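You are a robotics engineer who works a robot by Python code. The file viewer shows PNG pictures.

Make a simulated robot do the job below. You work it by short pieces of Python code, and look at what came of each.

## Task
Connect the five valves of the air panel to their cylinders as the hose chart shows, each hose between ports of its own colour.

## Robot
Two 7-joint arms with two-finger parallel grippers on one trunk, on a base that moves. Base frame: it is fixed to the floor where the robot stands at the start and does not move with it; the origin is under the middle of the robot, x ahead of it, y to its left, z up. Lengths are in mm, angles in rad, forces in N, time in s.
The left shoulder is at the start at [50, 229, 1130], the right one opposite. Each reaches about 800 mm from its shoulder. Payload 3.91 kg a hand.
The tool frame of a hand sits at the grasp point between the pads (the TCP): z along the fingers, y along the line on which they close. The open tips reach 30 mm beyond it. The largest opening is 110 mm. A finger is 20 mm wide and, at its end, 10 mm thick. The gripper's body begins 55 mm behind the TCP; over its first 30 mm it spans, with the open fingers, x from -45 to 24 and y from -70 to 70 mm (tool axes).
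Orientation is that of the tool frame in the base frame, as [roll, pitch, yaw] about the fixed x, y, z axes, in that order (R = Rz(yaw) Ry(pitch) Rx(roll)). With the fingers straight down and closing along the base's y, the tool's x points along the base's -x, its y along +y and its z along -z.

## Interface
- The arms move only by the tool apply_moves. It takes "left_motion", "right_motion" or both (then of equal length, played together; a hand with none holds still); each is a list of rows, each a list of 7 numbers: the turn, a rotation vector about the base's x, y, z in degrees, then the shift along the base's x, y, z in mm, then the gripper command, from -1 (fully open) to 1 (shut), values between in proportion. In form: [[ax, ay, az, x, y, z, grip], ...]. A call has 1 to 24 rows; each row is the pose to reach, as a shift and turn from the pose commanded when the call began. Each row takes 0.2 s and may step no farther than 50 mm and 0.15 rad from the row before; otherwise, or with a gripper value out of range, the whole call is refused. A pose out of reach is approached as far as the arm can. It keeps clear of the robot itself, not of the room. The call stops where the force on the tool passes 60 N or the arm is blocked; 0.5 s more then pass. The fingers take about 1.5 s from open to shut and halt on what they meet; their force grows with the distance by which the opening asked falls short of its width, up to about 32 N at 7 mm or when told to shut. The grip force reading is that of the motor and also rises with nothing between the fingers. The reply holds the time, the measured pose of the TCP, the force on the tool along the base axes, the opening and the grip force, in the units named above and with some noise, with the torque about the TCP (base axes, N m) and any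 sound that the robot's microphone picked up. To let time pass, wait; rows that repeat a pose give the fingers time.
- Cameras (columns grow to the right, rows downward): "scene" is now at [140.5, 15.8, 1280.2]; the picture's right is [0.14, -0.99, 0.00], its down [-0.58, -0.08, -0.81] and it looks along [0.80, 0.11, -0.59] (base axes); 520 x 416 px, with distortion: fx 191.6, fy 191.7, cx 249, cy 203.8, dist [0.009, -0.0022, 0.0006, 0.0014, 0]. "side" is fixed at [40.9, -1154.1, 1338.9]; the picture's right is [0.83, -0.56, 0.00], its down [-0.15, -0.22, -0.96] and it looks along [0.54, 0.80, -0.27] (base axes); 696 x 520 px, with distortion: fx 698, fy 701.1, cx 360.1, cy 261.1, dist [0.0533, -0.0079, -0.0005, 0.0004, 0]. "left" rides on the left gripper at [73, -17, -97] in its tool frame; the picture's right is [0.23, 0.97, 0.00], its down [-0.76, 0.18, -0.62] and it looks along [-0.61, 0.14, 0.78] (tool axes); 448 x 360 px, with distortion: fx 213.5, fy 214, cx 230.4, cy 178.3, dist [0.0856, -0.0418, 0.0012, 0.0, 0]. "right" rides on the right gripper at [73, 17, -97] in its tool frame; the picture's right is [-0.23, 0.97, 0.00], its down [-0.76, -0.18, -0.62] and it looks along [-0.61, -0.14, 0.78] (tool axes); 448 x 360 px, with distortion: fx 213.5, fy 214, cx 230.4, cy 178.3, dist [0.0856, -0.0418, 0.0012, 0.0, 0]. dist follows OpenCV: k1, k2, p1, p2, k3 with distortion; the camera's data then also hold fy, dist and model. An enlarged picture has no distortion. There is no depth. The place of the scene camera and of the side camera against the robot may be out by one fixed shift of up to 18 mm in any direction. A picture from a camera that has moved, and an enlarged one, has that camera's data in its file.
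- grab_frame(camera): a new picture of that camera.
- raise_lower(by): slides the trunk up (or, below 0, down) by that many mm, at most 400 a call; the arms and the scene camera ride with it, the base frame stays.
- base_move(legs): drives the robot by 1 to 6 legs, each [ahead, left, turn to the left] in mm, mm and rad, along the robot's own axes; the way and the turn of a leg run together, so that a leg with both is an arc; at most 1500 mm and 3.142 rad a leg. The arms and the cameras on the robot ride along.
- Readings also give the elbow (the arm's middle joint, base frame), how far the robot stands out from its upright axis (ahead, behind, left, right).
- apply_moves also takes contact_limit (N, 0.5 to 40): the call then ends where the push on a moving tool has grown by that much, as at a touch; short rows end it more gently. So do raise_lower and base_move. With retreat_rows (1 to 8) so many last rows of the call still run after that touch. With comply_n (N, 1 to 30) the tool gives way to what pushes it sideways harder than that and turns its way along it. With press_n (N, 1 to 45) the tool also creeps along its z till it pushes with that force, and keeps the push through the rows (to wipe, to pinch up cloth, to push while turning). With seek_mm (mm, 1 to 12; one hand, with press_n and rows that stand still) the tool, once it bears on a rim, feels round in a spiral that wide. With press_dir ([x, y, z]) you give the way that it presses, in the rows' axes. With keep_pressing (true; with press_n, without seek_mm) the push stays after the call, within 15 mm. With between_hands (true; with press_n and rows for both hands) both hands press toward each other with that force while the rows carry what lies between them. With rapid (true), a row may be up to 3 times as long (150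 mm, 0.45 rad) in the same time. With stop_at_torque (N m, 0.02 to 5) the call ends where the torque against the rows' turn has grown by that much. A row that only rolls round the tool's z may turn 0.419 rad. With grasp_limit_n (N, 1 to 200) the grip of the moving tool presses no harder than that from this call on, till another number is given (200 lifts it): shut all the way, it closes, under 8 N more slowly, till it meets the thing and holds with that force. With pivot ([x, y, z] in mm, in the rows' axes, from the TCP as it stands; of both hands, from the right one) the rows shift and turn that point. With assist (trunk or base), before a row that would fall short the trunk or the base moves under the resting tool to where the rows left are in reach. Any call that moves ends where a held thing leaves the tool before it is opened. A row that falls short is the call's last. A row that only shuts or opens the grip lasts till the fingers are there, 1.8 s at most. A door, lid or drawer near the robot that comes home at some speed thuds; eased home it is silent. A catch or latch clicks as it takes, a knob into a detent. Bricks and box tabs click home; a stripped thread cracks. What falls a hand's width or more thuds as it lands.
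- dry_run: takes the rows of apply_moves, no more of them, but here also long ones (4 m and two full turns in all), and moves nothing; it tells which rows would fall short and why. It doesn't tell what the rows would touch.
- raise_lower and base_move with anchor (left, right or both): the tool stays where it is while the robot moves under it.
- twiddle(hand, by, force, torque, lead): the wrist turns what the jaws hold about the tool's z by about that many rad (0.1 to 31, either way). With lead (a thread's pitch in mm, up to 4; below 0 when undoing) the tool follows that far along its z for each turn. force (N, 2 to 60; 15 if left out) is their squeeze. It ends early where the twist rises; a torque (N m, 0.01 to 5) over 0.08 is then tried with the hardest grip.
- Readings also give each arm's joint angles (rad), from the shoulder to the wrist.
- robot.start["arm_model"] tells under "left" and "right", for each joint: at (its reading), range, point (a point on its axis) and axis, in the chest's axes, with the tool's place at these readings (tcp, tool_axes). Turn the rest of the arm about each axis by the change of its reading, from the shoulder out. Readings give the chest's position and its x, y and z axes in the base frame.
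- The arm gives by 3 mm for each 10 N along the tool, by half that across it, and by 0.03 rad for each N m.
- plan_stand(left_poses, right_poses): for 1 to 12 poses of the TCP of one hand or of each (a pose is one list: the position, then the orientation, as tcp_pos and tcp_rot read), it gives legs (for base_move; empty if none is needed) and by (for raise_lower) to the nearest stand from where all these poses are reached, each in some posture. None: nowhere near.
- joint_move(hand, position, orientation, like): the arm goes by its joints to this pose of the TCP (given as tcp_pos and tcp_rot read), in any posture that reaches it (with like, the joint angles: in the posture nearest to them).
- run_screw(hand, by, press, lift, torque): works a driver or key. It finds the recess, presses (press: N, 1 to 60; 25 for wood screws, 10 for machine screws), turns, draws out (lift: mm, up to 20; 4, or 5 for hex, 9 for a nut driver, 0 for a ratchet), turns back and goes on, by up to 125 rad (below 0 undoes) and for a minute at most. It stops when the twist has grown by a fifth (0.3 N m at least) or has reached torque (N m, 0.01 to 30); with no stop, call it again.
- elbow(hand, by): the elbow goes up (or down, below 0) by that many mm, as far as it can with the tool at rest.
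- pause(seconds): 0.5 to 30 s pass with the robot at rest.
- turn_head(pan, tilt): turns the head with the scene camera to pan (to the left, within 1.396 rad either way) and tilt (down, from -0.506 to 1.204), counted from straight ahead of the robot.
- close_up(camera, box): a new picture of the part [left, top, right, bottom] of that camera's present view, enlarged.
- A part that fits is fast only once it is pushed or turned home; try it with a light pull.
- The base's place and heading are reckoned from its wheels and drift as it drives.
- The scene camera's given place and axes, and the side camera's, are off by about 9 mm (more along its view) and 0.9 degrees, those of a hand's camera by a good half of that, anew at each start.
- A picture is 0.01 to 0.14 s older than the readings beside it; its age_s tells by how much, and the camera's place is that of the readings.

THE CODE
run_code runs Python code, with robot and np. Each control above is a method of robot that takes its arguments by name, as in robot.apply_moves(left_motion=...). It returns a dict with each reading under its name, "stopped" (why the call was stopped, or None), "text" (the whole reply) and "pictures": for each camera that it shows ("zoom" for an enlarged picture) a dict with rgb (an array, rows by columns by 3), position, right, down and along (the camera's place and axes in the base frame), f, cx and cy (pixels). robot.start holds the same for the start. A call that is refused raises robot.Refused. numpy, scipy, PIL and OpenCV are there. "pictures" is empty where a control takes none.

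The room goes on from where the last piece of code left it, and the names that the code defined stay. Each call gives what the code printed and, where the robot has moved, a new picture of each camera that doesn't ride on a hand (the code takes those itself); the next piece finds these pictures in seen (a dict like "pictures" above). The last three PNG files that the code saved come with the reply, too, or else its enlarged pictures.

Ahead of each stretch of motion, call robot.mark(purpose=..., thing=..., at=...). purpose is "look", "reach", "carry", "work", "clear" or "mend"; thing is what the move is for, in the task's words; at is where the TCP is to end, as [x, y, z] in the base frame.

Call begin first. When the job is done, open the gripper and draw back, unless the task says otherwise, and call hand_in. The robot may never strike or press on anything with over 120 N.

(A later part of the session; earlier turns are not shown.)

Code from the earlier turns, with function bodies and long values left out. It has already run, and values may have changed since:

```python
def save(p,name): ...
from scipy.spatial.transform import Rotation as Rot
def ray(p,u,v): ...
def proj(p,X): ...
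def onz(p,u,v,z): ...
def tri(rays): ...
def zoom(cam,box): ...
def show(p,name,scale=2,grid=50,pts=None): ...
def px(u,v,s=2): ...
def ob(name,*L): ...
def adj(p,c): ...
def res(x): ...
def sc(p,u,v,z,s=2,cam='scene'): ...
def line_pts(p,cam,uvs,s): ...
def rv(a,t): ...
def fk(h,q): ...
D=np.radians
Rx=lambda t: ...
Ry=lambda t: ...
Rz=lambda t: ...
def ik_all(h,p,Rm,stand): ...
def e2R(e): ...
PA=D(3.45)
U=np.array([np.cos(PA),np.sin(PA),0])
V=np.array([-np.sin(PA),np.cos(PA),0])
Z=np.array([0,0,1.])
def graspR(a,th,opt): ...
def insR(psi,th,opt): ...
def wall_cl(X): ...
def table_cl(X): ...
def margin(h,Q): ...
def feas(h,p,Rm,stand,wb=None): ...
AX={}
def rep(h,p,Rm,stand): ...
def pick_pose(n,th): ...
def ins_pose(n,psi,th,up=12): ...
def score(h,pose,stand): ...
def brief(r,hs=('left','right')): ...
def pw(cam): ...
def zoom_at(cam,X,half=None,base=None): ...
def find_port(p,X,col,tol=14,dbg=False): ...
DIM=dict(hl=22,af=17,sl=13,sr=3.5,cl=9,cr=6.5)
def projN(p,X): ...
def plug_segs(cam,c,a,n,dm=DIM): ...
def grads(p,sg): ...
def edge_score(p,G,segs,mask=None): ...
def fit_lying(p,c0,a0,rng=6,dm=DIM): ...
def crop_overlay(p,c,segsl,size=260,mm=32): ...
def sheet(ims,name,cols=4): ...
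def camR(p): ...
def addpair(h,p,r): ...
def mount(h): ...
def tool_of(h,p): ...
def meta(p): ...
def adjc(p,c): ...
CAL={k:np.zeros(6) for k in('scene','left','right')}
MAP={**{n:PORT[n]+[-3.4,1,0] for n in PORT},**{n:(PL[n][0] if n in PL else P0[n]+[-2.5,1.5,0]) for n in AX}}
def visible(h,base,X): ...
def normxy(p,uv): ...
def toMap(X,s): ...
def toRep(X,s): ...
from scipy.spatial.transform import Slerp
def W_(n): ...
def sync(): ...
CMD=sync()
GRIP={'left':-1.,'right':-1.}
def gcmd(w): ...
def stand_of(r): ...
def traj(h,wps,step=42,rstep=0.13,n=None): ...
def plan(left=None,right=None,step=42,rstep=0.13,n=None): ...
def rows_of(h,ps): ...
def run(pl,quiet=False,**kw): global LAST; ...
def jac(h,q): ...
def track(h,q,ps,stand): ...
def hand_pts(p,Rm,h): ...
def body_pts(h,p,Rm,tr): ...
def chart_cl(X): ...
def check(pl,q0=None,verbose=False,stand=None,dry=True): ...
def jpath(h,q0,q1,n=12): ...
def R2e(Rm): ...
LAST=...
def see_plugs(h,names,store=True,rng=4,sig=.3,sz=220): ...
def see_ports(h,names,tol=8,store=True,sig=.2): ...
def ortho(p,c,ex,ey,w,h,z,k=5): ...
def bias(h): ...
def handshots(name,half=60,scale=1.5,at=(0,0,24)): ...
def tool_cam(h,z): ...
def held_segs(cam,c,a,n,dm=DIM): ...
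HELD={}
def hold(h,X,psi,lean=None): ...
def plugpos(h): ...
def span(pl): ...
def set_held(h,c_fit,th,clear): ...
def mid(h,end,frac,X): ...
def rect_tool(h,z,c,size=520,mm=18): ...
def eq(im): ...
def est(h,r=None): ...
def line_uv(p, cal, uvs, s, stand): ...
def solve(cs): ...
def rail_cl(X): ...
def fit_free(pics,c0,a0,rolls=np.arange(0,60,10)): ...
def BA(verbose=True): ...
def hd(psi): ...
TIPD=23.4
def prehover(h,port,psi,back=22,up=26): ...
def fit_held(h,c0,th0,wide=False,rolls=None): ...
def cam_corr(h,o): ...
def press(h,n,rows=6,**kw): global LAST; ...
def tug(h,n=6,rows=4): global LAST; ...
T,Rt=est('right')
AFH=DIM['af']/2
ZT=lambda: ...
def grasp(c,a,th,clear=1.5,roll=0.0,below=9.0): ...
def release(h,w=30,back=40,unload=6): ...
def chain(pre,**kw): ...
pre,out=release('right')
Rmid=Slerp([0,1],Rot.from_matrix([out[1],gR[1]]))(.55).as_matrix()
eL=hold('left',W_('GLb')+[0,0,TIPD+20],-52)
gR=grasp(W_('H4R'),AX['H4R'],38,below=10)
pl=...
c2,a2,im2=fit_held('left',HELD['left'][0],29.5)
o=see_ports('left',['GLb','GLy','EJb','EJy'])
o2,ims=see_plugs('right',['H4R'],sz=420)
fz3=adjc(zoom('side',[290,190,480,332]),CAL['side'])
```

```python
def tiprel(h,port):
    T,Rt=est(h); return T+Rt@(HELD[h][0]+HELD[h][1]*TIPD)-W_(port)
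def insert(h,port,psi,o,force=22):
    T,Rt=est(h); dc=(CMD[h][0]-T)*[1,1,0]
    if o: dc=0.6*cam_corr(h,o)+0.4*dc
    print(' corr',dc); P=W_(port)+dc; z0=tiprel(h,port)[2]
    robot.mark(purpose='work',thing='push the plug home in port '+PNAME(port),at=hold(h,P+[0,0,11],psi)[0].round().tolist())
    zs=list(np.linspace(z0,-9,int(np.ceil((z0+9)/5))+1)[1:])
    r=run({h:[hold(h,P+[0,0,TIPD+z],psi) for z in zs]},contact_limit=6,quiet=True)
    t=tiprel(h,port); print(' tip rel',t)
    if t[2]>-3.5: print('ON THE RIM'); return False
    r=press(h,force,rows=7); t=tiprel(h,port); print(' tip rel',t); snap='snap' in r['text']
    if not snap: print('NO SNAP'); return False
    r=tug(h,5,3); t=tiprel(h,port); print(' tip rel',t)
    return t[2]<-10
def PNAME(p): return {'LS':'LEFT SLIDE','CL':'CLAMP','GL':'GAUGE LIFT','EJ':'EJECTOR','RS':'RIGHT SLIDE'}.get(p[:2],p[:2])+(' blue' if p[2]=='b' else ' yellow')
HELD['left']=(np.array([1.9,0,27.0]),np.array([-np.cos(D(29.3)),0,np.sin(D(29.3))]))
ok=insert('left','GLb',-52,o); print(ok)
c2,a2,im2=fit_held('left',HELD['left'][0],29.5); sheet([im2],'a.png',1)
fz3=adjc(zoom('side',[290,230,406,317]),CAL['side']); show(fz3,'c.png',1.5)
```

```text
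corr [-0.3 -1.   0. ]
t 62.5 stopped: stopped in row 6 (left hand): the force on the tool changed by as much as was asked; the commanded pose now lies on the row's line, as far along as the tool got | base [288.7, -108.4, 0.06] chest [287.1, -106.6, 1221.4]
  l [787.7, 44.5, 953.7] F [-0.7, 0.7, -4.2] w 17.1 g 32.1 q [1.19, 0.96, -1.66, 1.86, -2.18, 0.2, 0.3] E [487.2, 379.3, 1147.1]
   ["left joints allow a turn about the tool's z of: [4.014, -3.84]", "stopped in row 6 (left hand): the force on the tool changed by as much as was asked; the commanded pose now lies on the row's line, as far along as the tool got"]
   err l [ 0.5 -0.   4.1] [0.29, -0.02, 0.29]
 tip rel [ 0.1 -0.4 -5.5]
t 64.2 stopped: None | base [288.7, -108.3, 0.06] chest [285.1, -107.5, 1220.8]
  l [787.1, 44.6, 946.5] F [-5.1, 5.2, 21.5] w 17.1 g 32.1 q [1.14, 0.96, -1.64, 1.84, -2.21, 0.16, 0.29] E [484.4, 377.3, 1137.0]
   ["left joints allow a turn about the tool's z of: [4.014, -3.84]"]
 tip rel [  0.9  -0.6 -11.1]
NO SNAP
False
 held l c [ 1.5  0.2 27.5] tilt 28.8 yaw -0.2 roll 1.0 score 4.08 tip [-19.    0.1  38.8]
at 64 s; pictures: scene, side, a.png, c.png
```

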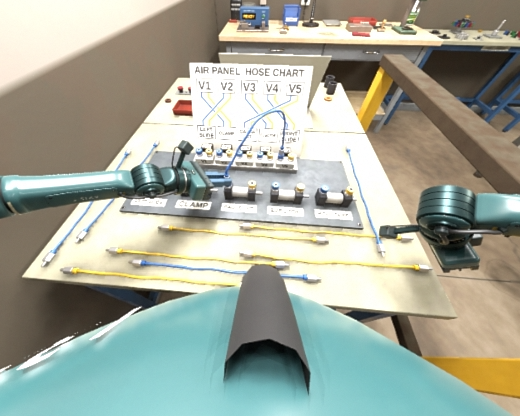

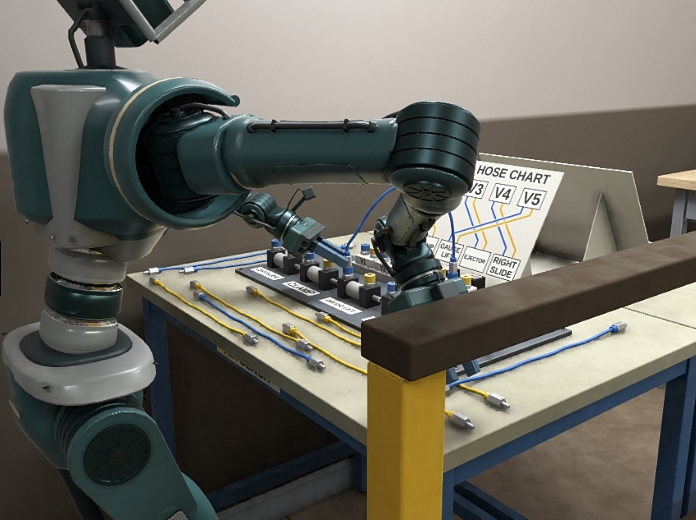

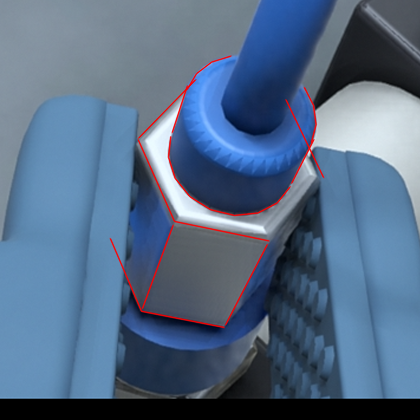

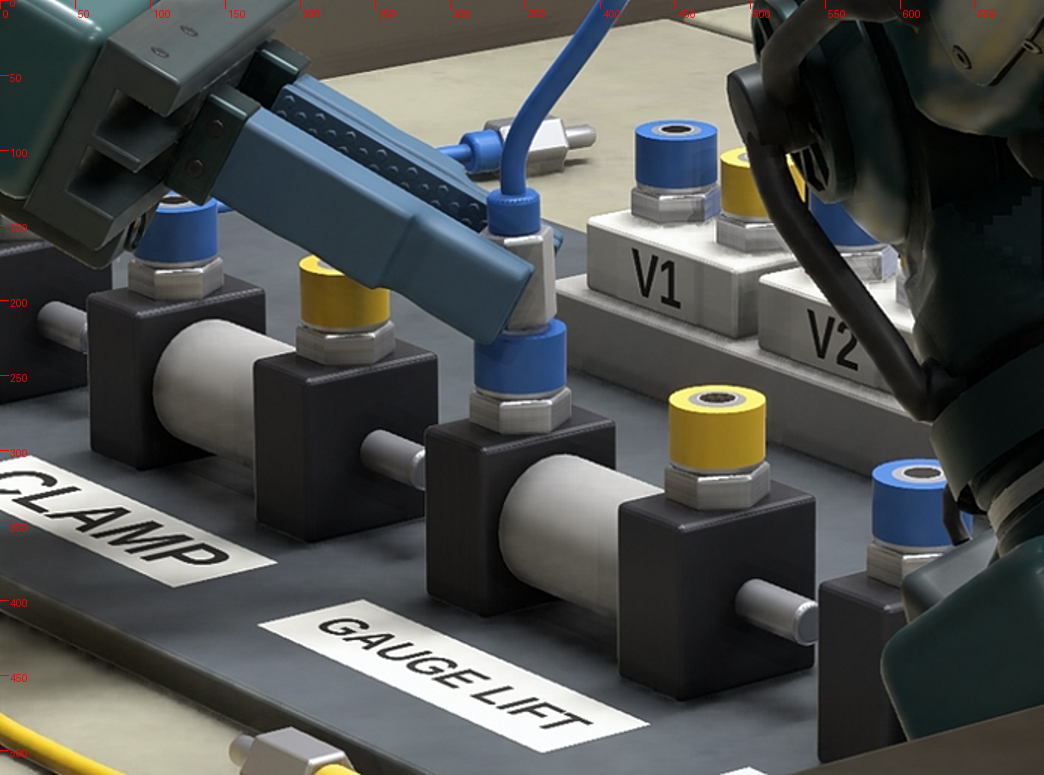

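```python
robot.mark(purpose='mend',thing='grip higher on the plug in GAUGE LIFT blue',at=(CMD['left'][0]+[0,0,4]).round().tolist())
r=press('left',1,rows=3)
p,Rm=CMD['left']; g=gcmd(24); fw=hd(-52)*1.5
r=run({'left':[(p,Rm,g),(p+[0,0,4]+fw,Rm,g),(p+[0,0,4]+fw,Rm,g),(p+[0,0,4]+fw,Rm,1.0)]})
HELD['left']=(HELD['left'][0]-Rm.T@(np.array([0,0,4.])+fw),HELD['left'][1])
c2,a2,im2=fit_held('left',HELD['left'][0],29.5); sheet([im2],'a.png',1)
robot.mark(purpose='work',thing='push the plug home in port GAUGE LIFT blue',at=CMD['left'][0].round().tolist())
r=press('left',22,rows=7); print(tiprel('left','GLb'))
if 'snap' in r['text']: r=tug('left',5,3); print(tiprel('left','GLb'))
fz3=adjc(zoom('side',[290,230,406,317]),CAL['side']); show(fz3,'c.png',1.5)
```

```text
t 65.1 stopped: None | base [288.8, -108.4, 0.06] chest [286.2, -106.1, 1221.6]
  l [788.5, 43.1, 947.7] F [-0.2, 0.5, 1.6] w 17.1 g 32.0 q [1.16, 0.96, -1.65, 1.85, -2.19, 0.19, 0.28] E [488.8, 375.8, 1137.8]
   ["left joints allow a turn about the tool's z of: [4.014, -3.84]"]
t 66.7 stopped: None | base [288.7, -108.3, 0.06] chest [286.4, -106.0, 1221.8]
  l [788.9, 42.7, 949.9] F [1.4, 1.5, -0.1] w 17.2 g 32.0 q [1.18, 0.96, -1.66, 1.85, -2.17, 0.2, 0.28] E [488.2, 374.9, 1142.6]
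   ["left joints allow a turn about the tool's z of: [4.014, -3.84]"]
   err l [-0.2 -0.3 -1.4] [0.04, 0.52, 0.2]
 held l c [-1.5  0.3 27.3] tilt 28.9 yaw -0.5 roll 1.0 score 3.89 tip [-22.    0.   38.7]
t 68.3 stopped: None | base [288.7, -108.3, 0.06] chest [285.2, -107.1, 1222.2]
  l [788.5, 43.7, 948.0] F [-3.8, 4.6, 21.8] w 17.2 g 31.7 q [1.15, 0.96, -1.64, 1.83, -2.18, 0.16, 0.26] E [487.2, 375.7, 1140.9]
   ["left joints allow a turn about the tool's z of: [4.014, -3.84]", 'heard: snap']
[  0.8  -0.6 -14.1]
t 69.2 stopped: None | base [288.8, -108.4, 0.06] chest [288.0, -107.0, 1221.6]
  l [789.4, 42.7, 949.6] F [2.9, -1.0, -7.1] w 17.2 g 31.8 q [1.18, 0.96, -1.66, 1.85, -2.15, 0.2, 0.26] E [489.8, 374.4, 1141.7]
   ["left joints allow a turn about the tool's z of: [4.014, -3.84]"]
   rose 0.6
[  0.7  -1.  -14.4]
at 69 s; pictures: scene, side, a.png, c.png
```

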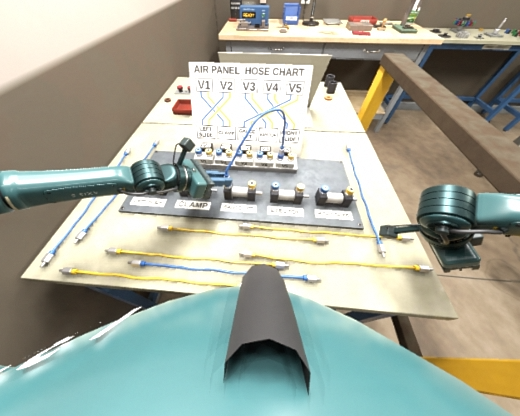

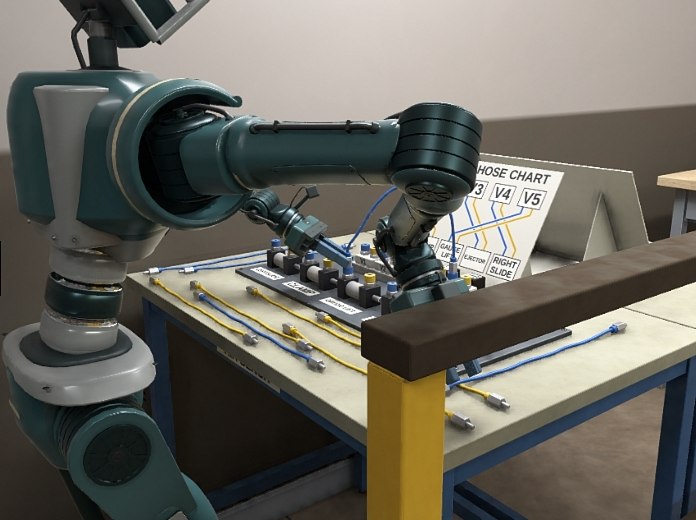

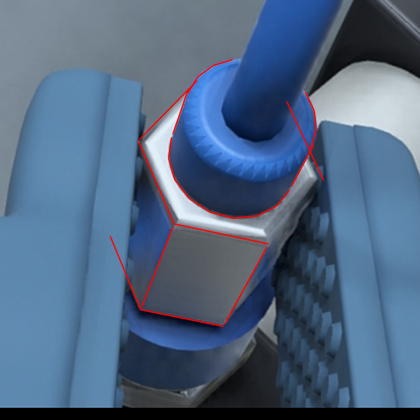

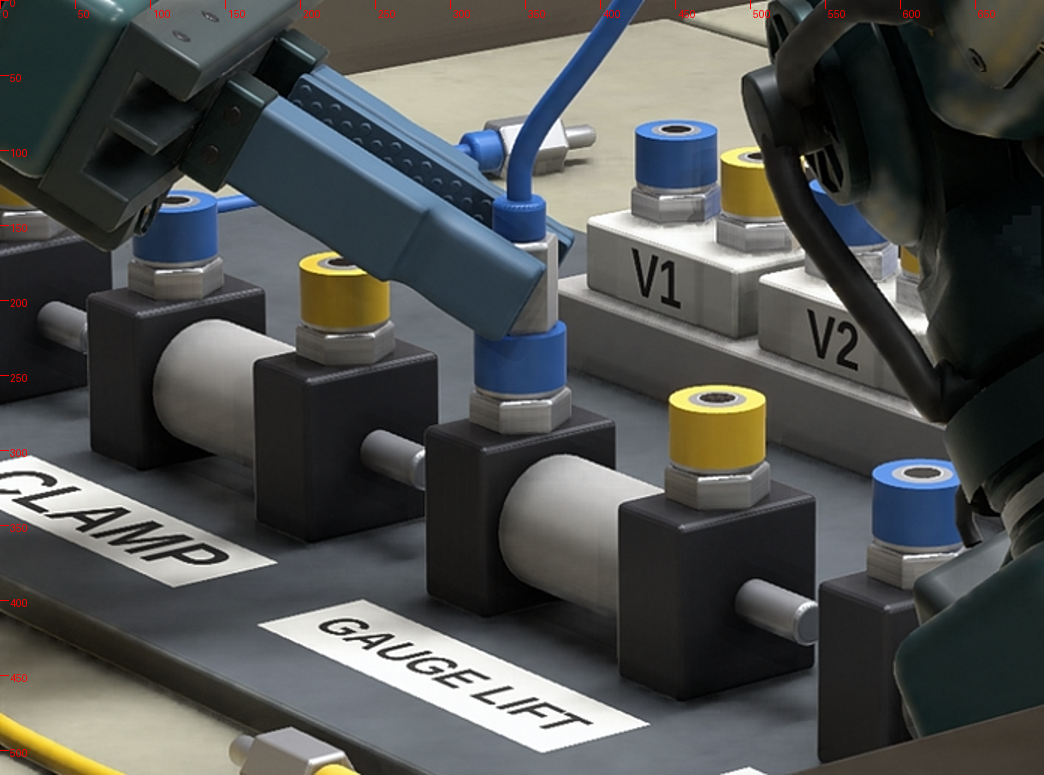

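```python
DONE=[('V5b','GLb')]
for n in('H5L','H5R'): AXD=AX[n]
S2=pw('scene'); ims=[]
for n in('H4L','H3R','H7L','H6R','H2R'):
    z=adjc(zoom_at('scene',W_(n),base=adjc(S2,CAL['scene'])),CAL['scene'])
    if n!='H3R':
        c,a=fit_lying(z,W_(n),AX[n],rng=3); print(n,c-W_(n),np.degrees(np.arctan2(np.cross(AX[n],a)[2],AX[n]@a)).round(1))
    ims.append(ortho(z,W_(n),U,V,80,130,ZT()+3,k=3))
sheet(ims,'a.png',5)
stand=stand_of(LAST)
def post(h,pose,stand=None):
    Q,E=feas(h,pose[0],pose[1],stand or stand_of(LAST),1); k=Q[:,2]<0.3 if len(Q) else []
    if len(Q)==0 or not k.any(): return '--'
    Q=Q[k];E=E[k]; m=margin(h,Q).min(1); i=np.argmax(m); return f'n {len(Q)} m {m[i]:.2f} q {Q[i].round(2).tolist()} E {E[i]}'
def inspose(port,psi,th):
    Rm=insR(D(psi)+PA,D(th),'B'); return W_(port)+[0,0,11]-Rm@np.array([-1,0,28.]),Rm
for th in(30,35,38):
    print(th,'H4L',post('left',grasp(W_('H4L'),AX['H4L'],th)))
    for psi in(-20,-30,-40): print('   GLy',psi,post('left',inspose('GLy',psi,th)))
```

```text
H4L [-0.2 -0.3  0. ] -1.6
H7L [-0.   0.2  0. ] 1.2
H6R [-0.   0.1  0. ] -0.8
H2R [-0.1  0.3  0. ] -0.5
30 H4L n 12 m 0.33 q [1.42, -0.07, -2.0, 1.59, -1.66, 1.68, 0.15] E [ 629.5  101.3 1167.6]
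   GLy -20 --
   GLy -30 --
   GLy -40 n 16 m 0.21 q [0.3, 0.33, -0.55, 1.92, -2.65, 0.93, -0.03] E [421.9 220.2 942.6]
35 H4L n 9 m 0.26 q [1.43, -0.15, -2.04, 1.51, -1.61, 1.72, 0.14] E [ 627.6   79.7 1170.6]
   GLy -20 --
   GLy -30 --
   GLy -40 n 20 m 0.24 q [0.54, 0.52, -0.84, 1.92, -2.62, 0.92, 0.3] E [469.9 275.8 992.5]
38 H4L n 9 m 0.23 q [1.4, -0.17, -2.04, 1.47, -1.62, 1.78, 0.13] E [ 624.8   71.6 1162.6]
   GLy -20 --
   GLy -30 n 9 m 0.07 q [0.93, 0.62, -1.33, 1.95, -2.79, 0.97, 0.93] E [ 528.8  301.5 1068.5]
   GLy -40 n 22 m 0.28 q [0.71, 0.59, -1.02, 1.91, -2.58, 0.92, 0.44] E [ 495.8  294.4 1025.9]
at 69 s; pictures: a.png
```

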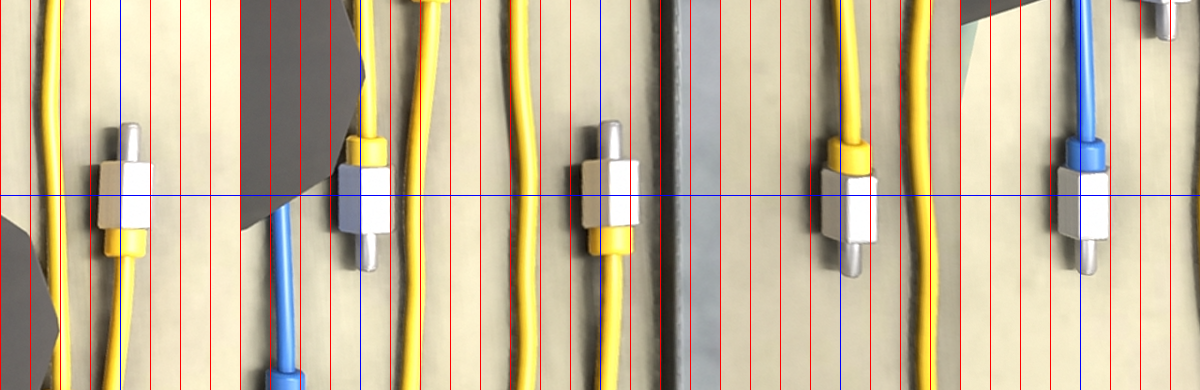

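```python
def rolled(c,a,th,clear,roll,toward,below=8.5):
    """hand leans by 'roll' degrees toward the horizontal direction 'toward'"""
    s=np.sign((rv(a,.1)@Z)@toward); return grasp(c,a,th,clear=clear,roll=s*roll,below=below)
def roty(a,deg): return Rz(D(deg))@a
cR=0.5*(o2['H4R'][0]+W_('H4R')); aR=AX['H4R']
gR=rolled(cR,aR,38,3.2,6,U)
cL=W_('H4L')+[-.2,-.3,0]; aL=roty(AX['H4L'],-1.6); gL=grasp(cL,aL,35,below=8.5)
pre,out=release('left',unload=4)
Rmid=Slerp([0,1],Rot.from_matrix([out[1],gL[1]]))(.5).as_matrix()
pl=chain({'left':pre},left=[out,(np.array([690,10,1000.]),Rmid,gcmd(24)),(gL[0]+aL*25+[0,0,45],gL[1],gcmd(14))],right=[(gR[0]+[0,0,25],gR[1],gcmd(28)),(gR[0],gR[1],gcmd(25))]); check(pl,dry=False)
robot.mark(purpose='reach',thing='yellow hose for V5 to GAUGE LIFT',at=gR[0].round().tolist())
r=run(pl); CMD['left']=est('left')
T,Rt=est('right'); c,a,im=fit_held('right',Rt.T@(cR-T),38,rolls=(-1,0,1)); print('expected',Rt.T@(cR-T),'corner',(T+Rt@[10,0,30])[2]-ZT())
o1,ims=see_plugs('left',['H4L'],store=False,sz=420); sheet([im]+ims,'a.png',2)
show(zoom('side',[330,140,520,282]),'c.png',1.5)
```

```text
rows 19 arm-arm 110@18
 l err 0.0 margin 0.30(j6@18) wall 55 rail 359 chart 135 chest 118 lowest 940 q_end [1.59, -0.07, -2.04, 1.68, -1.51, 1.7, 0.15] E [ 634.3  101.9 1218.3]
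 r err 0.0 margin 0.25(j3@0) wall 848 rail 47 chart 135 chest 190 lowest 887 q_end [1.55, 1.05, -2.23, 2.01, -2.14, 1.61, -0.47] E [ 534.2 -583.3 1205.3]
t 73.6 stopped: None | base [288.7, -108.3, 0.06] chest [286.7, -107.4, 1220.3]
  l [612.6, -55.3, 931.1] F [-0.3, 0.6, -0.2] w 14.3 g 0.0 q [1.59, -0.06, -2.02, 1.7, -1.52, 1.72, 0.15] E [636.3, 107.2, 1218.2]
  r [646.6, -485.5, 882.3] F [-0.9, -0.4, 0.6] w 25.0 g 0.0 q [1.57, 1.04, -2.26, 2.01, -2.12, 1.6, -0.46] E [536.5, -581.5, 1209.7]
   ["left joints allow a turn about the tool's z of: [3.142, -2.793]", "right joints allow a turn about the tool's z of: [3.665, -2.618]"]
   err l [-1.9 -0.1  4.6] [-0.39, -0.05, -0.2]
   err r [0.3 0.5 0.7] [0.19, 0.09, -0.17]
 held r c [ 0.6 -0.6 30.7] tilt 38.1 yaw 0.2 roll 5.0 score 3.88 tip [-17.8  -0.6  45.1]
expected [ 0.5 -0.7 31.9] corner 3.8820191935085404
  l H4L d [-0.6 -1.5] yaw -2.7
at 74 s; pictures: scene, side, a.png, c.png
```

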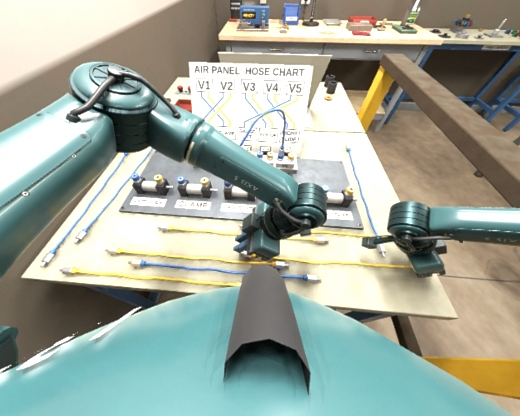

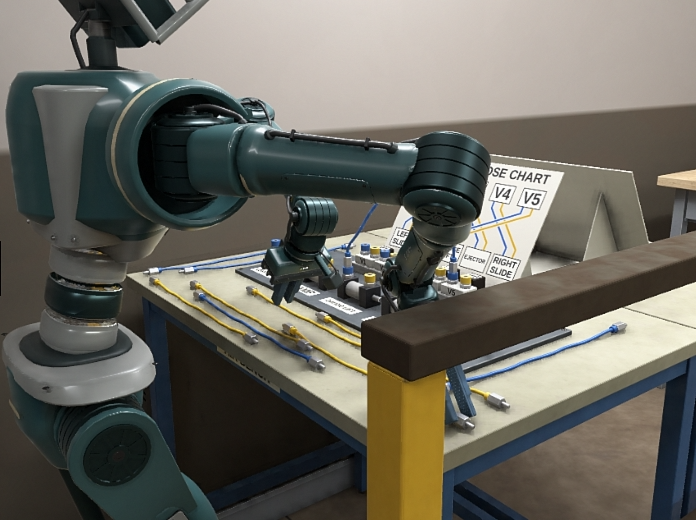

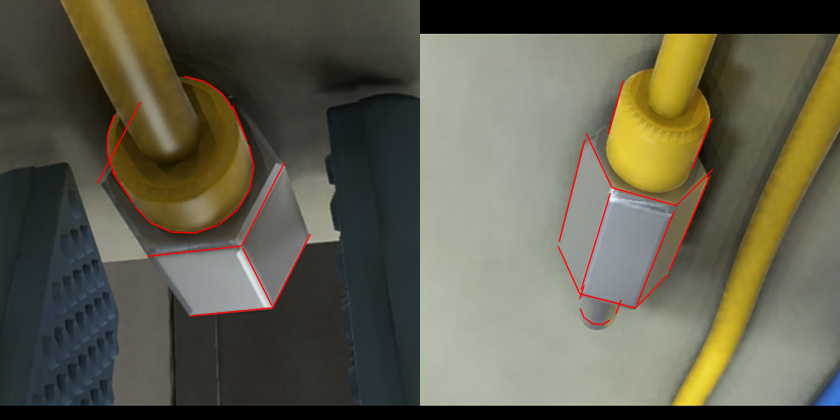

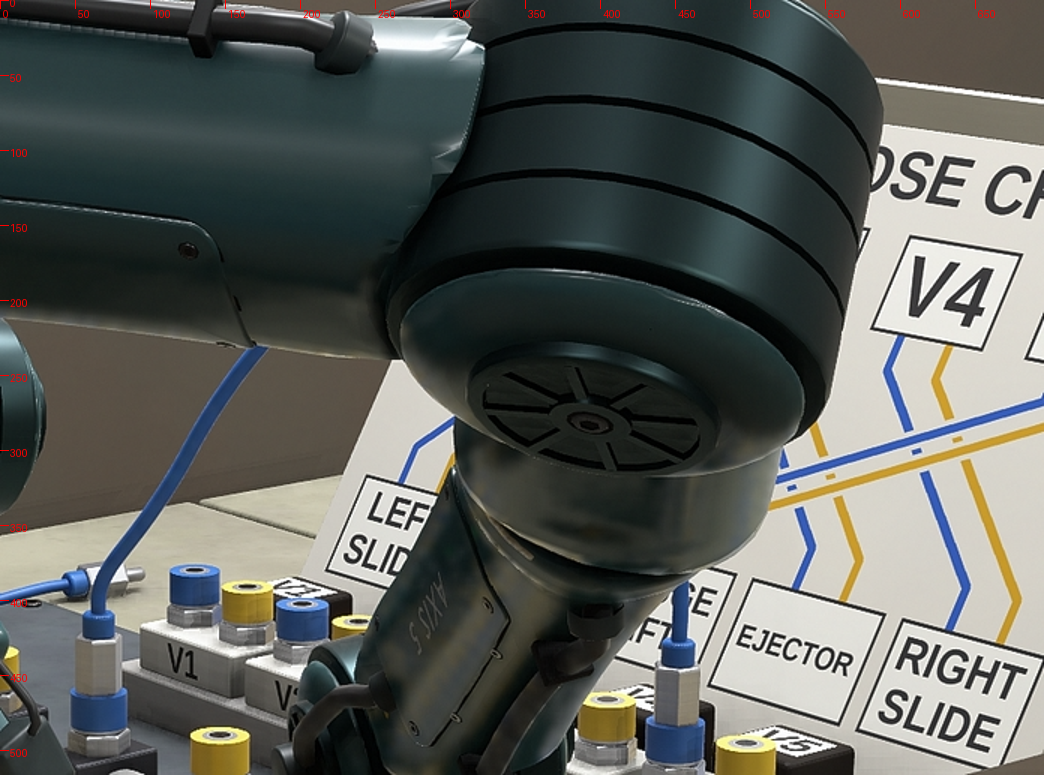

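```python
cL=W_('H4L')+[-.4,-.9,0]; aL=roty(AX['H4L'],-2.1); gL=grasp(cL,aL,35,clear=1.5,below=8.5); p,Rm=gL
L_=[(p+aL*a_+[0,0,z],Rm,gcmd(w)) for a_,z,w in[(26,28,14),(27,12,14),(27,3,14),(27,0,14),(26,0,26),(18,0,26),(8,0,26),(0,0,26)]]
pr,Rr=CMD['right']; R_=[(pr+[0,0,-.8],Rr,gcmd(25))]+[(pr+[0,0,-.8],Rr,1.0)]*7
r=run({'left':L_,'right':R_})
ims=[]
for h,cw,th in(('right',cR,38),('left',cL,35)):
    T,Rt=est(h); c,a,im=fit_held(h,Rt.T@(cw-T),th); print('expected',Rt.T@(cw-T),'corner',(T+Rt@[10,0,30])[2]-ZT()); ims.append(im)
sheet(ims,'a.png',2)
```

```text
t 75.5 stopped: None | base [288.7, -108.4, 0.06] chest [286.4, -107.1, 1220.2]
  l [615.2, -81.9, 879.9] F [-0.9, 2.9, 4.2] w 26.5 g 0.1 q [1.47, -0.18, -2.09, 1.51, -1.58, 1.69, 0.11] E [628.5, 71.0, 1179.2]
  r [644.9, -485.7, 881.0] F [0.4, -0.3, 0.2] w 16.8 g 32.0 q [1.57, 1.03, -2.26, 2.01, -2.13, 1.6, -0.46] E [535.9, -580.4, 1207.5]
   ["left joints allow a turn about the tool's z of: [2.967, -2.967]", "right joints allow a turn about the tool's z of: [3.665, -2.618]"]
   err l [-0.2  0.5 -0.1] [0.57, 0.05, -0.16]
   err r [-0.   0.4 -0.3] [0.21, -0.04, -0.18]
 held r c [-0.2 -0.  30.3] tilt 37.7 yaw 0.4 roll 10.0 score 3.61 tip [-18.7   0.1  44.6]
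expected [-0.4  0.2 30.5] corner 2.33907679638628
 held l c [-1.2  0.8 29.3] tilt 34.9 yaw -1.6 roll -4.0 score 3.43 tip [-20.4   0.2  42.7]
expected [-0.  -0.2 28.5] corner 1.2223621741377428
at 76 s; pictures: scene, side, a.png
```

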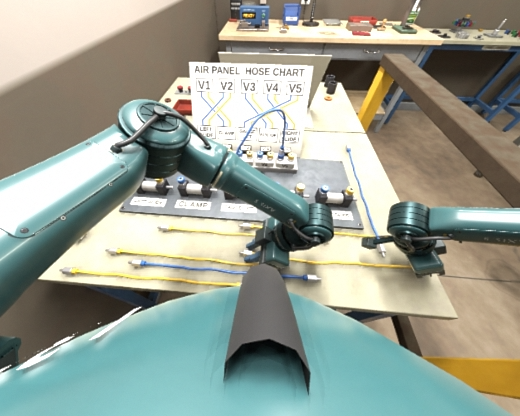

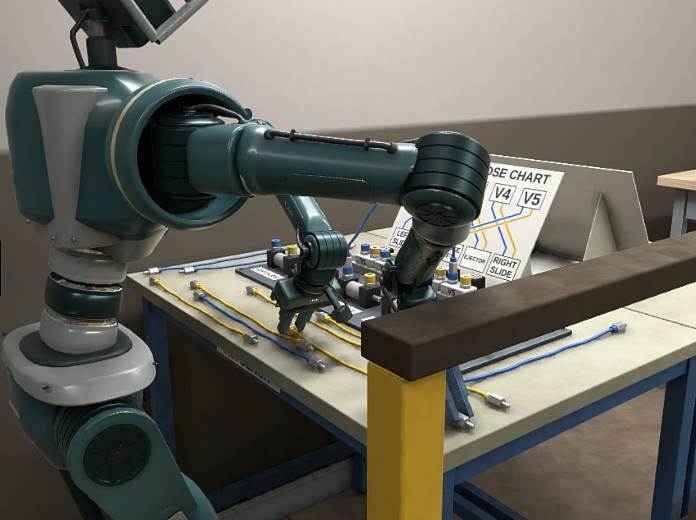

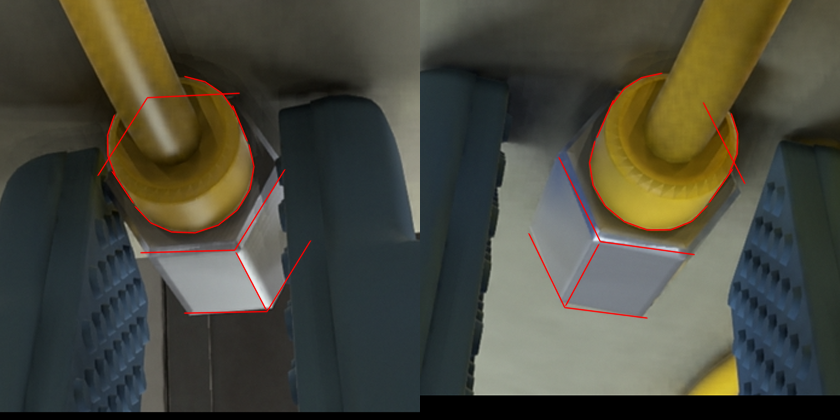

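```python
p,Rm=CMD['left']; p=p+[0,0,2]+aL*0.3
r=run({'left':[(p,Rm,gcmd(26))]+[(p,Rm,1.0)]*4})
print(LAST['right_gripper_width'],LAST['right_wrist_force'])
ims=[]
for h,cw,th in(('right',cR,38),('left',cL,35)):
    T,Rt=est(h); c,a,im=fit_held(h,Rt.T@(cw-T),th,rolls=(-2.4,0,1.5,3,4.7)); print('expected',Rt.T@(cw-T),'corner',(T+Rt@[10,0,30])[2]-ZT()); ims.append(im)
sheet(ims,'a.png',2)
```

```text
t 76.8 stopped: None | base [288.7, -108.4, 0.06] chest [286.7, -107.3, 1220.2]
  l [617.0, -82.2, 881.1] F [-0.2, 0.5, 0.6] w 16.9 g 31.6 q [1.47, -0.17, -2.08, 1.52, -1.58, 1.68, 0.12] E [627.9, 73.0, 1179.0]
   ["left joints allow a turn about the tool's z of: [2.967, -2.967]"]
   err l [ 1.2 -0.7 -1.1] [-0.02, -0.19, -0.22]
16.8 [-0.1, 0.6, 0.1]
 held r c [-0.2 -0.  30.3] tilt 37.9 yaw 0.3 roll 5.0 score 3.77 tip [-18.7   0.1  44.6]
expected [-0.3 -0.1 30.4] corner 2.3314947790671567
 held l c [-1.7  0.2 30.8] tilt 35.1 yaw -0.2 roll 2.0 score 3.72 tip [-20.8   0.1  44.3]
expected [-0.2  1.5 29.8] corner 2.2466392330738927
at 77 s; pictures: scene, side, a.png
```

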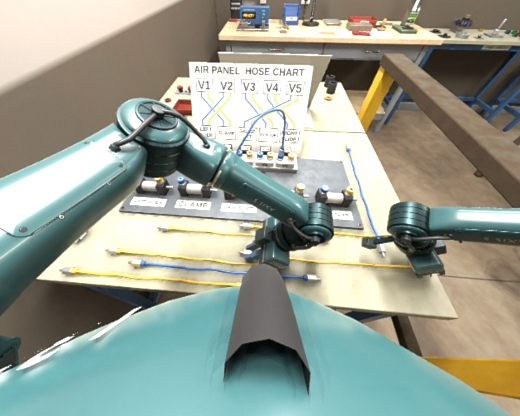

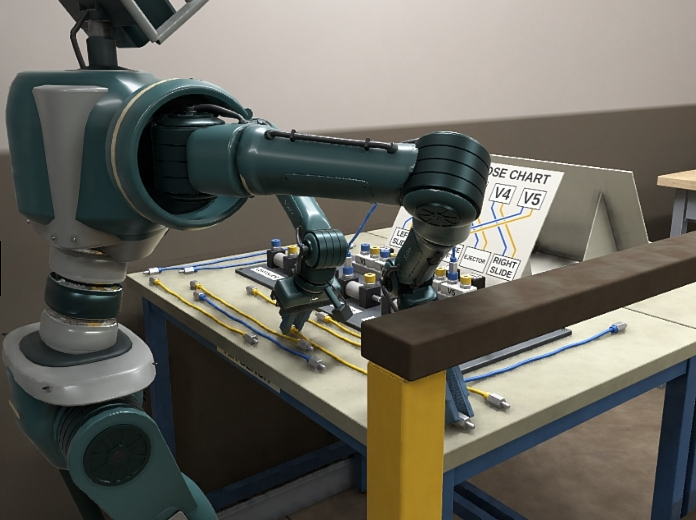

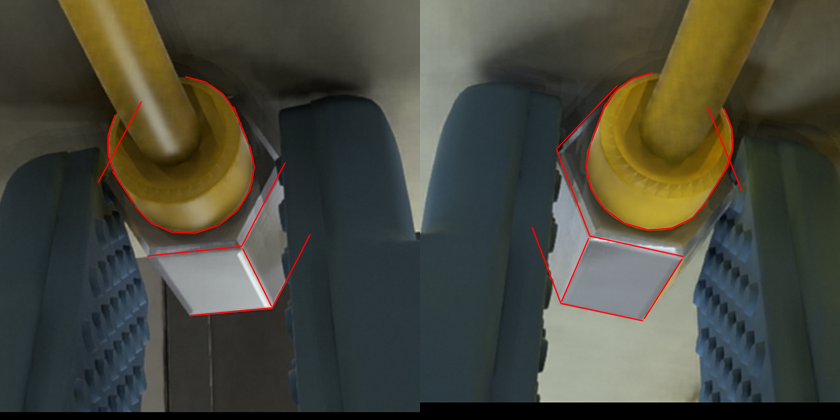

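```python
def setheld(h,c,th): HELD[h]=(np.array([c[0],0,c[1]],float),np.array([-np.cos(D(th)),0,np.sin(D(th))]))
setheld('right',(-.2,30.3),38); setheld('left',(-1.2,30.3),35)
from scipy.optimize import brentq
def arch(A,B,L=415,ta=Z,tb=Z):
    t=np.linspace(0,1,41)[:,None]
    def cv(k): return (1-t)**3*A+3*(1-t)**2*t*(A+ta*k)+3*(1-t)*t*t*(B+tb*k)+t**3*B
    ln=lambda k:np.linalg.norm(np.diff(cv(k),axis=0),axis=1).sum()-L
    return cv(brentq(ln,0,600)) if ln(0)<0 else cv(0)
def arches(): return {a+'-'+b:arch(W_(a)+[0,0,31],W_(b)+[0,0,31]) for a,b in DONE}
def hand_cloud(h,w):
    s=1 if h=='left' else -1; B=[]
    for sg in(-1,1): B+=[((0,sg*(w/2+5.5),17),(10,5.5,13),'fing'),((0,sg*(w/2+8),-25),(12,8,30),'fing')]
    return B+[((0,0,-85),(24,56,30),'body'),((-33,0,-80),(12,16,20),'blk'),((83,-19*s,-109),(17,17,17),'cam'),((55,-12*s,-118),(22,8,8),'brk')]
def arch_cl(h,p,Rm,g,tr,A=None):
    A=A if A is not None else arches(); best=(999,'',''); w=max(17,(1-g)*55)
    for n,C in A.items():
        X=(C-p)@Rm
        for c,e,nm in hand_cloud(h,w):
            d=np.linalg.norm(np.maximum(np.abs(X-c)-e,0),axis=1).min()-3
            if d<best[0]: best=(round(d),nm,n)
        for a,b,rad,nm in((p-Rm[:,2]*115,p-Rm[:,2]*190,42,'wrist'),(tr[3],tr[2],45,'fore')):
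            t=np.clip((C-a)@(b-a)/((b-a)@(b-a)),0,1); d=np.linalg.norm(C-(a+t[:,None]*(b-a)),axis=1).min()-rad-3
            if d<best[0]: best=(round(d),nm,n)
    return best
def check_arch(pl,A=None,stand=None):
    for h,ps in pl.items():
        TR=track(h,LAST[h+'_joint angles'],ps,stand or stand_of(LAST)); cl=[arch_cl(h,*ps[i],TR[i],A) for i in range(len(ps))]
        i=int(np.argmin([c[0] for c in cl])); print(' arch',h[0],[c[0] for c in cl],cl[i])
def lifted(h,up=45,inw=20):
    p,Rm=CMD[h]; return (p+[0,0,up]-Rm@HELD[h][1]*inw,Rm,1.0)
eR=hold('right',W_('V5y')+[0,0,TIPD+20],55); eL=hold('left',W_('GLy')+[-25,0,TIPD+60],-40)
pl=plan(left=[lifted('left'),mid('left',eL,.6,[680,-65,1010]),eL],right=[lifted('right'),mid('right',eR,.6,[760,-385,1020]),mid('right',eR,.95,[915,-225,1010]),eR],step=34,rstep=.11); check(pl,verbose=True,dry=False); span(pl); check_arch(pl)
S2=adjc(pw('scene'),CAL['scene']); show(adjc(zoom('scene',[200,90,330,194]),CAL['scene']),'a.png',pts=arches()['V5b-GLb'][::2])
```

```text
rows 21 arm-arm 42@1
 l err 0.0 margin 0.21(j2@1) wall 117 rail 315 chart 135 chest 111 lowest 908 q_end [1.36, 0.78, -1.64, 2.12, -2.59, 0.79, 1.03] E [ 540.   341.1 1170.5]
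     [1.49, -0.17, -2.05, 1.53, -1.56, 1.71, 0.12] 0.0 [ 627.4   71.4 1186.3]
     [1.53, -0.19, -2.0, 1.53, -1.52, 1.75, 0.12] 0.0 [ 627.4   64.8 1199.8]
     [1.58, -0.15, -1.96, 1.6, -1.51, 1.73, 0.17] 0.0 [ 630.2   77.5 1215.4]
     [1.62, -0.09, -1.92, 1.68, -1.51, 1.69, 0.23] 0.0 [ 632.4   96.  1228.3]
     [1.65, -0.03, -1.88, 1.75, -1.53, 1.65, 0.29] 0.0 [ 633.1  115.5 1239.2]
     [1.68, 0.04, -1.84, 1.82, -1.55, 1.61, 0.34] 0.0 [ 632.3  135.7 1248.4]
     [1.7, 0.11, -1.81, 1.88, -1.57, 1.57, 0.39] 0.0 [ 630.1  156.3 1255.7]
     [1.72, 0.17, -1.78, 1.94, -1.6, 1.52, 0.43] 0.0 [ 626.5  176.9 1261.1]
     [1.73, 0.24, -1.76, 1.99, -1.64, 1.48, 0.47] 0.0 [ 621.8  197.3 1264.3]
     [1.73, 0.31, -1.74, 2.04, -1.68, 1.43, 0.51] 0.0 [ 616.1  217.2 1265.3]
     [1.73, 0.37, -1.73, 2.08, -1.73, 1.38, 0.55] 0.0 [ 609.6  236.1 1264. ]
     [1.72, 0.44, -1.72, 2.12, -1.79, 1.33, 0.59] 0.0 [ 602.5  253.9 1260.5]
     [1.7, 0.49, -1.72, 2.16, -1.86, 1.27, 0.64] 0.0 [ 595.2  270.2 1254.7]
     [1.68, 0.55, -1.72, 2.18, -1.95, 1.22, 0.68] 0.0 [ 587.6  285.  1246.9]
     [1.65, 0.6, -1.72, 2.2, -2.03, 1.16, 0.73] 0.0 [ 579.6  298.6 1238.1]
     [1.61, 0.65, -1.71, 2.21, -2.12, 1.09, 0.77] 0.0 [ 571.5  310.6 1228.2]
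     [1.57, 0.69, -1.7, 2.2, -2.22, 1.03, 0.82] 0.0 [ 563.6  320.9 1217.3]
     [1.52, 0.73, -1.69, 2.19, -2.32, 0.96, 0.87] 0.0 [ 556.1  329.3 1205.4]
     [1.46, 0.75, -1.68, 2.17, -2.42, 0.89, 0.93] 0.0 [ 549.   335.7 1192.2]
     [1.4, 0.77, -1.65, 2.13, -2.54, 0.82, 1.0] 0.0 [ 542.7  339.9 1177.7]
     [1.36, 0.78, -1.64, 2.12, -2.59, 0.79, 1.03] 0.0 [ 540.   341.1 1170.5]
 r err 0.0 margin 0.30(j6@1) wall 701 rail 55 chart 101 chest 190 lowest 899 q_end [1.39, 0.58, -1.65, 1.15, -1.06, 0.56, -0.75] E [ 624.3 -470.2 1170.4]
     [1.6, 1.04, -2.24, 2.04, -2.11, 1.63, -0.46] 0.0 [ 534.6 -582.8 1211.9]
     [1.66, 1.05, -2.21, 2.11, -2.05, 1.71, -0.46] 0.0 [ 534.4 -583.1 1222.9]
     [1.72, 1.1, -2.17, 2.15, -1.98, 1.69, -0.47] 0.0 [ 520.2 -592.7 1231.3]
     [1.77, 1.16, -2.11, 2.17, -1.9, 1.66, -0.49] 0.0 [ 506.  -601.2 1237.2]
     [1.81, 1.2, -2.06, 2.16, -1.83, 1.63, -0.51] 0.0 [ 494.  -607.5 1241.3]
     [1.84, 1.23, -2.01, 2.14, -1.75, 1.6, -0.54] 0.0 [ 485.  -611.8 1244.1]
     [1.86, 1.25, -1.97, 2.1, -1.68, 1.55, -0.56] 0.0 [ 479.1 -614.4 1246. ]
     [1.88, 1.26, -1.93, 2.05, -1.61, 1.5, -0.58] 0.0 [ 476.2 -615.6 1247.3]
     [1.88, 1.26, -1.9, 2.0, -1.54, 1.44, -0.6] 0.0 [ 475.9 -615.7 1248. ]
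     [1.87, 1.26, -1.88, 1.95, -1.48, 1.36, -0.61] 0.0 [ 477.6 -614.9 1248. ]
     [1.85, 1.25, -1.86, 1.9, -1.43, 1.28, -0.61] 0.0 [ 481.1 -613.4 1247. ]
     [1.82, 1.22, -1.85, 1.85, -1.38, 1.18, -0.61] 0.0 [ 489.4 -609.5 1245.5]
     [1.78, 1.16, -1.83, 1.79, -1.33, 1.07, -0.61] 0.0 [ 506.  -600.6 1244.1]
     [1.73, 1.09, -1.82, 1.72, -1.29, 0.98, -0.6] 0.0 [ 524.2 -589.4 1241.4]
     [1.69, 1.02, -1.8, 1.65, -1.25, 0.89, -0.6] 0.0 [ 542.5 -576.3 1236.7]
     [1.64, 0.95, -1.77, 1.57, -1.21, 0.8, -0.6] 0.0 [ 560.1 -561.8 1229.8]
     [1.59, 0.88, -1.75, 1.49, -1.16, 0.72, -0.62] 0.0 [ 576.4 -545.9 1220. ]
     [1.53, 0.8, -1.71, 1.41, -1.12, 0.64, -0.64] 0.0 [ 591.9 -527.7 1207.7]
     [1.48, 0.71, -1.69, 1.31, -1.1, 0.6, -0.67] 0.0 [ 607.8 -504.6 1194.8]
     [1.42, 0.62, -1.66, 1.2, -1.07, 0.57, -0.72] 0.0 [ 620.  -481.  1178.2]
     [1.39, 0.58, -1.65, 1.15, -1.06, 0.56, -0.75] 0.0 [ 624.3 -470.2 1170.4]
 hose need [393, 367, 352, 341, 334, 328, 325, 322, 321, 319, 316, 310, 302, 295, 288, 281, 275, 270, 263, 258, 256]
 arch l [168, 176, 182, 180, 174, 169, 163, 158, 154, 149, 143, 136, 129, 122, 113, 103, 90, 76, 62, 48, 42] (42, 'fing', 'V5b-GLb')
 arch r [337, 327, 327, 316, 305, 298, 294, 289, 285, 282, 279, 272, 258, 225, 192, 159, 126, 92, 60, 32, 21] (21, 'fing', 'V5b-GLb')
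at 77 s; pictures: a.png
```

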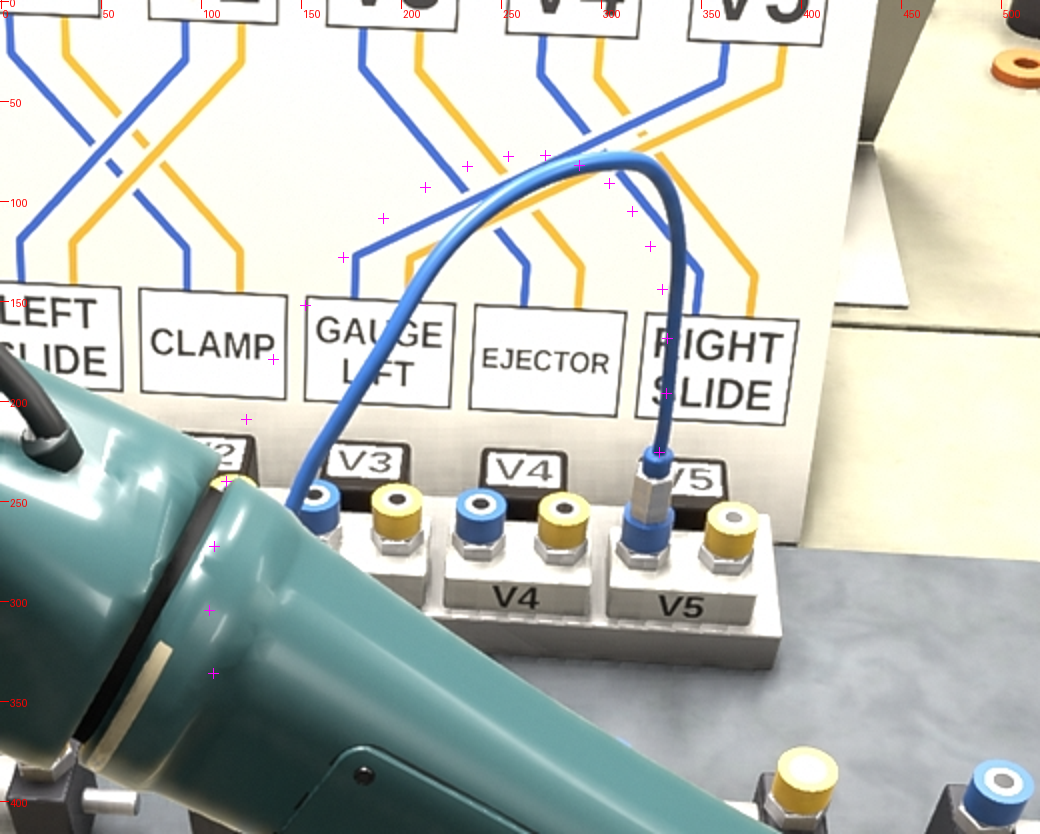

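```python
pl=plan(left=[lifted('left',40,10),mid('left',eL,.6,[680,-55,1010]),eL],right=[lifted('right',40,10),mid('right',eR,.6,[760,-395,1020]),mid('right',eR,.95,[915,-225,1010]),eR],step=34,rstep=.11)
robot.mark(purpose='carry',thing='yellow hose V5 to GAUGE LIFT',at=hold('right',W_('V5y')+[0,0,11],55)[0].round().tolist())
r=run(pl)
def look_held(hs_=('right','left')):
    ims=[];out={}
    for h in hs_:
        if LAST[h+'_gripper_width']>10:
            c,a,im=fit_held(h,HELD[h][0],np.degrees(np.arctan2(HELD[h][1][2],-HELD[h][1][0])),rolls=(-1.2,0,1.2) if LAST[h+'_gripper_width']>15.8 else None); ims.append(im); out[h]=(c,a)
    if ims: sheet(ims,'a.png',2)
    return out
f=look_held()
o=see_ports('right',['V5y','V4y','V4b','V3y','V3b'],store=False)
show(zoom('right',[130,20,330,180]),'b.png')
```

```text
t 81.5 stopped: None | base [288.7, -108.4, 0.06] chest [287.9, -107.4, 1224.5]
  l [765.4, -32.4, 1024.4] F [0.3, 0.0, -0.8] w 16.9 g 32.1 q [1.34, 0.78, -1.62, 2.11, -2.6, 0.79, 1.01] E [541.2, 340.8, 1168.4]
  r [948.7, -181.9, 986.2] F [-0.8, 0.6, 0.0] w 16.8 g 31.8 q [1.35, 0.58, -1.6, 1.15, -1.11, 0.56, -0.73] E [621.0, -469.8, 1164.6]
   ["left joints allow a turn about the tool's z of: [4.712, -3.316]", "right joints allow a turn about the tool's z of: [4.712, -2.269]"]
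   err l [1.1 0.8 0.5] [0.05, 0.18, 0.07]
   err r [ 1.8  1.3 -0.1] [0.32, -0.11, -0.16]
 held r c [-1.  -0.3 31.6] tilt 37.0 yaw 0.3 roll 6.0 score 4.11 tip [-19.6  -0.1  45.7]
 held l c [-2.   0.2 31.3] tilt 34.1 yaw -0.6 roll 1.0 score 4.07 tip [-21.4  -0.1  44.4]
  r ports {'V4b': [0.6, 1.0], 'V3y': [0.6, 1.1], 'V3b': [0.5, 1.2]}
at 82 s; pictures: scene, side, a.png, b.png
```

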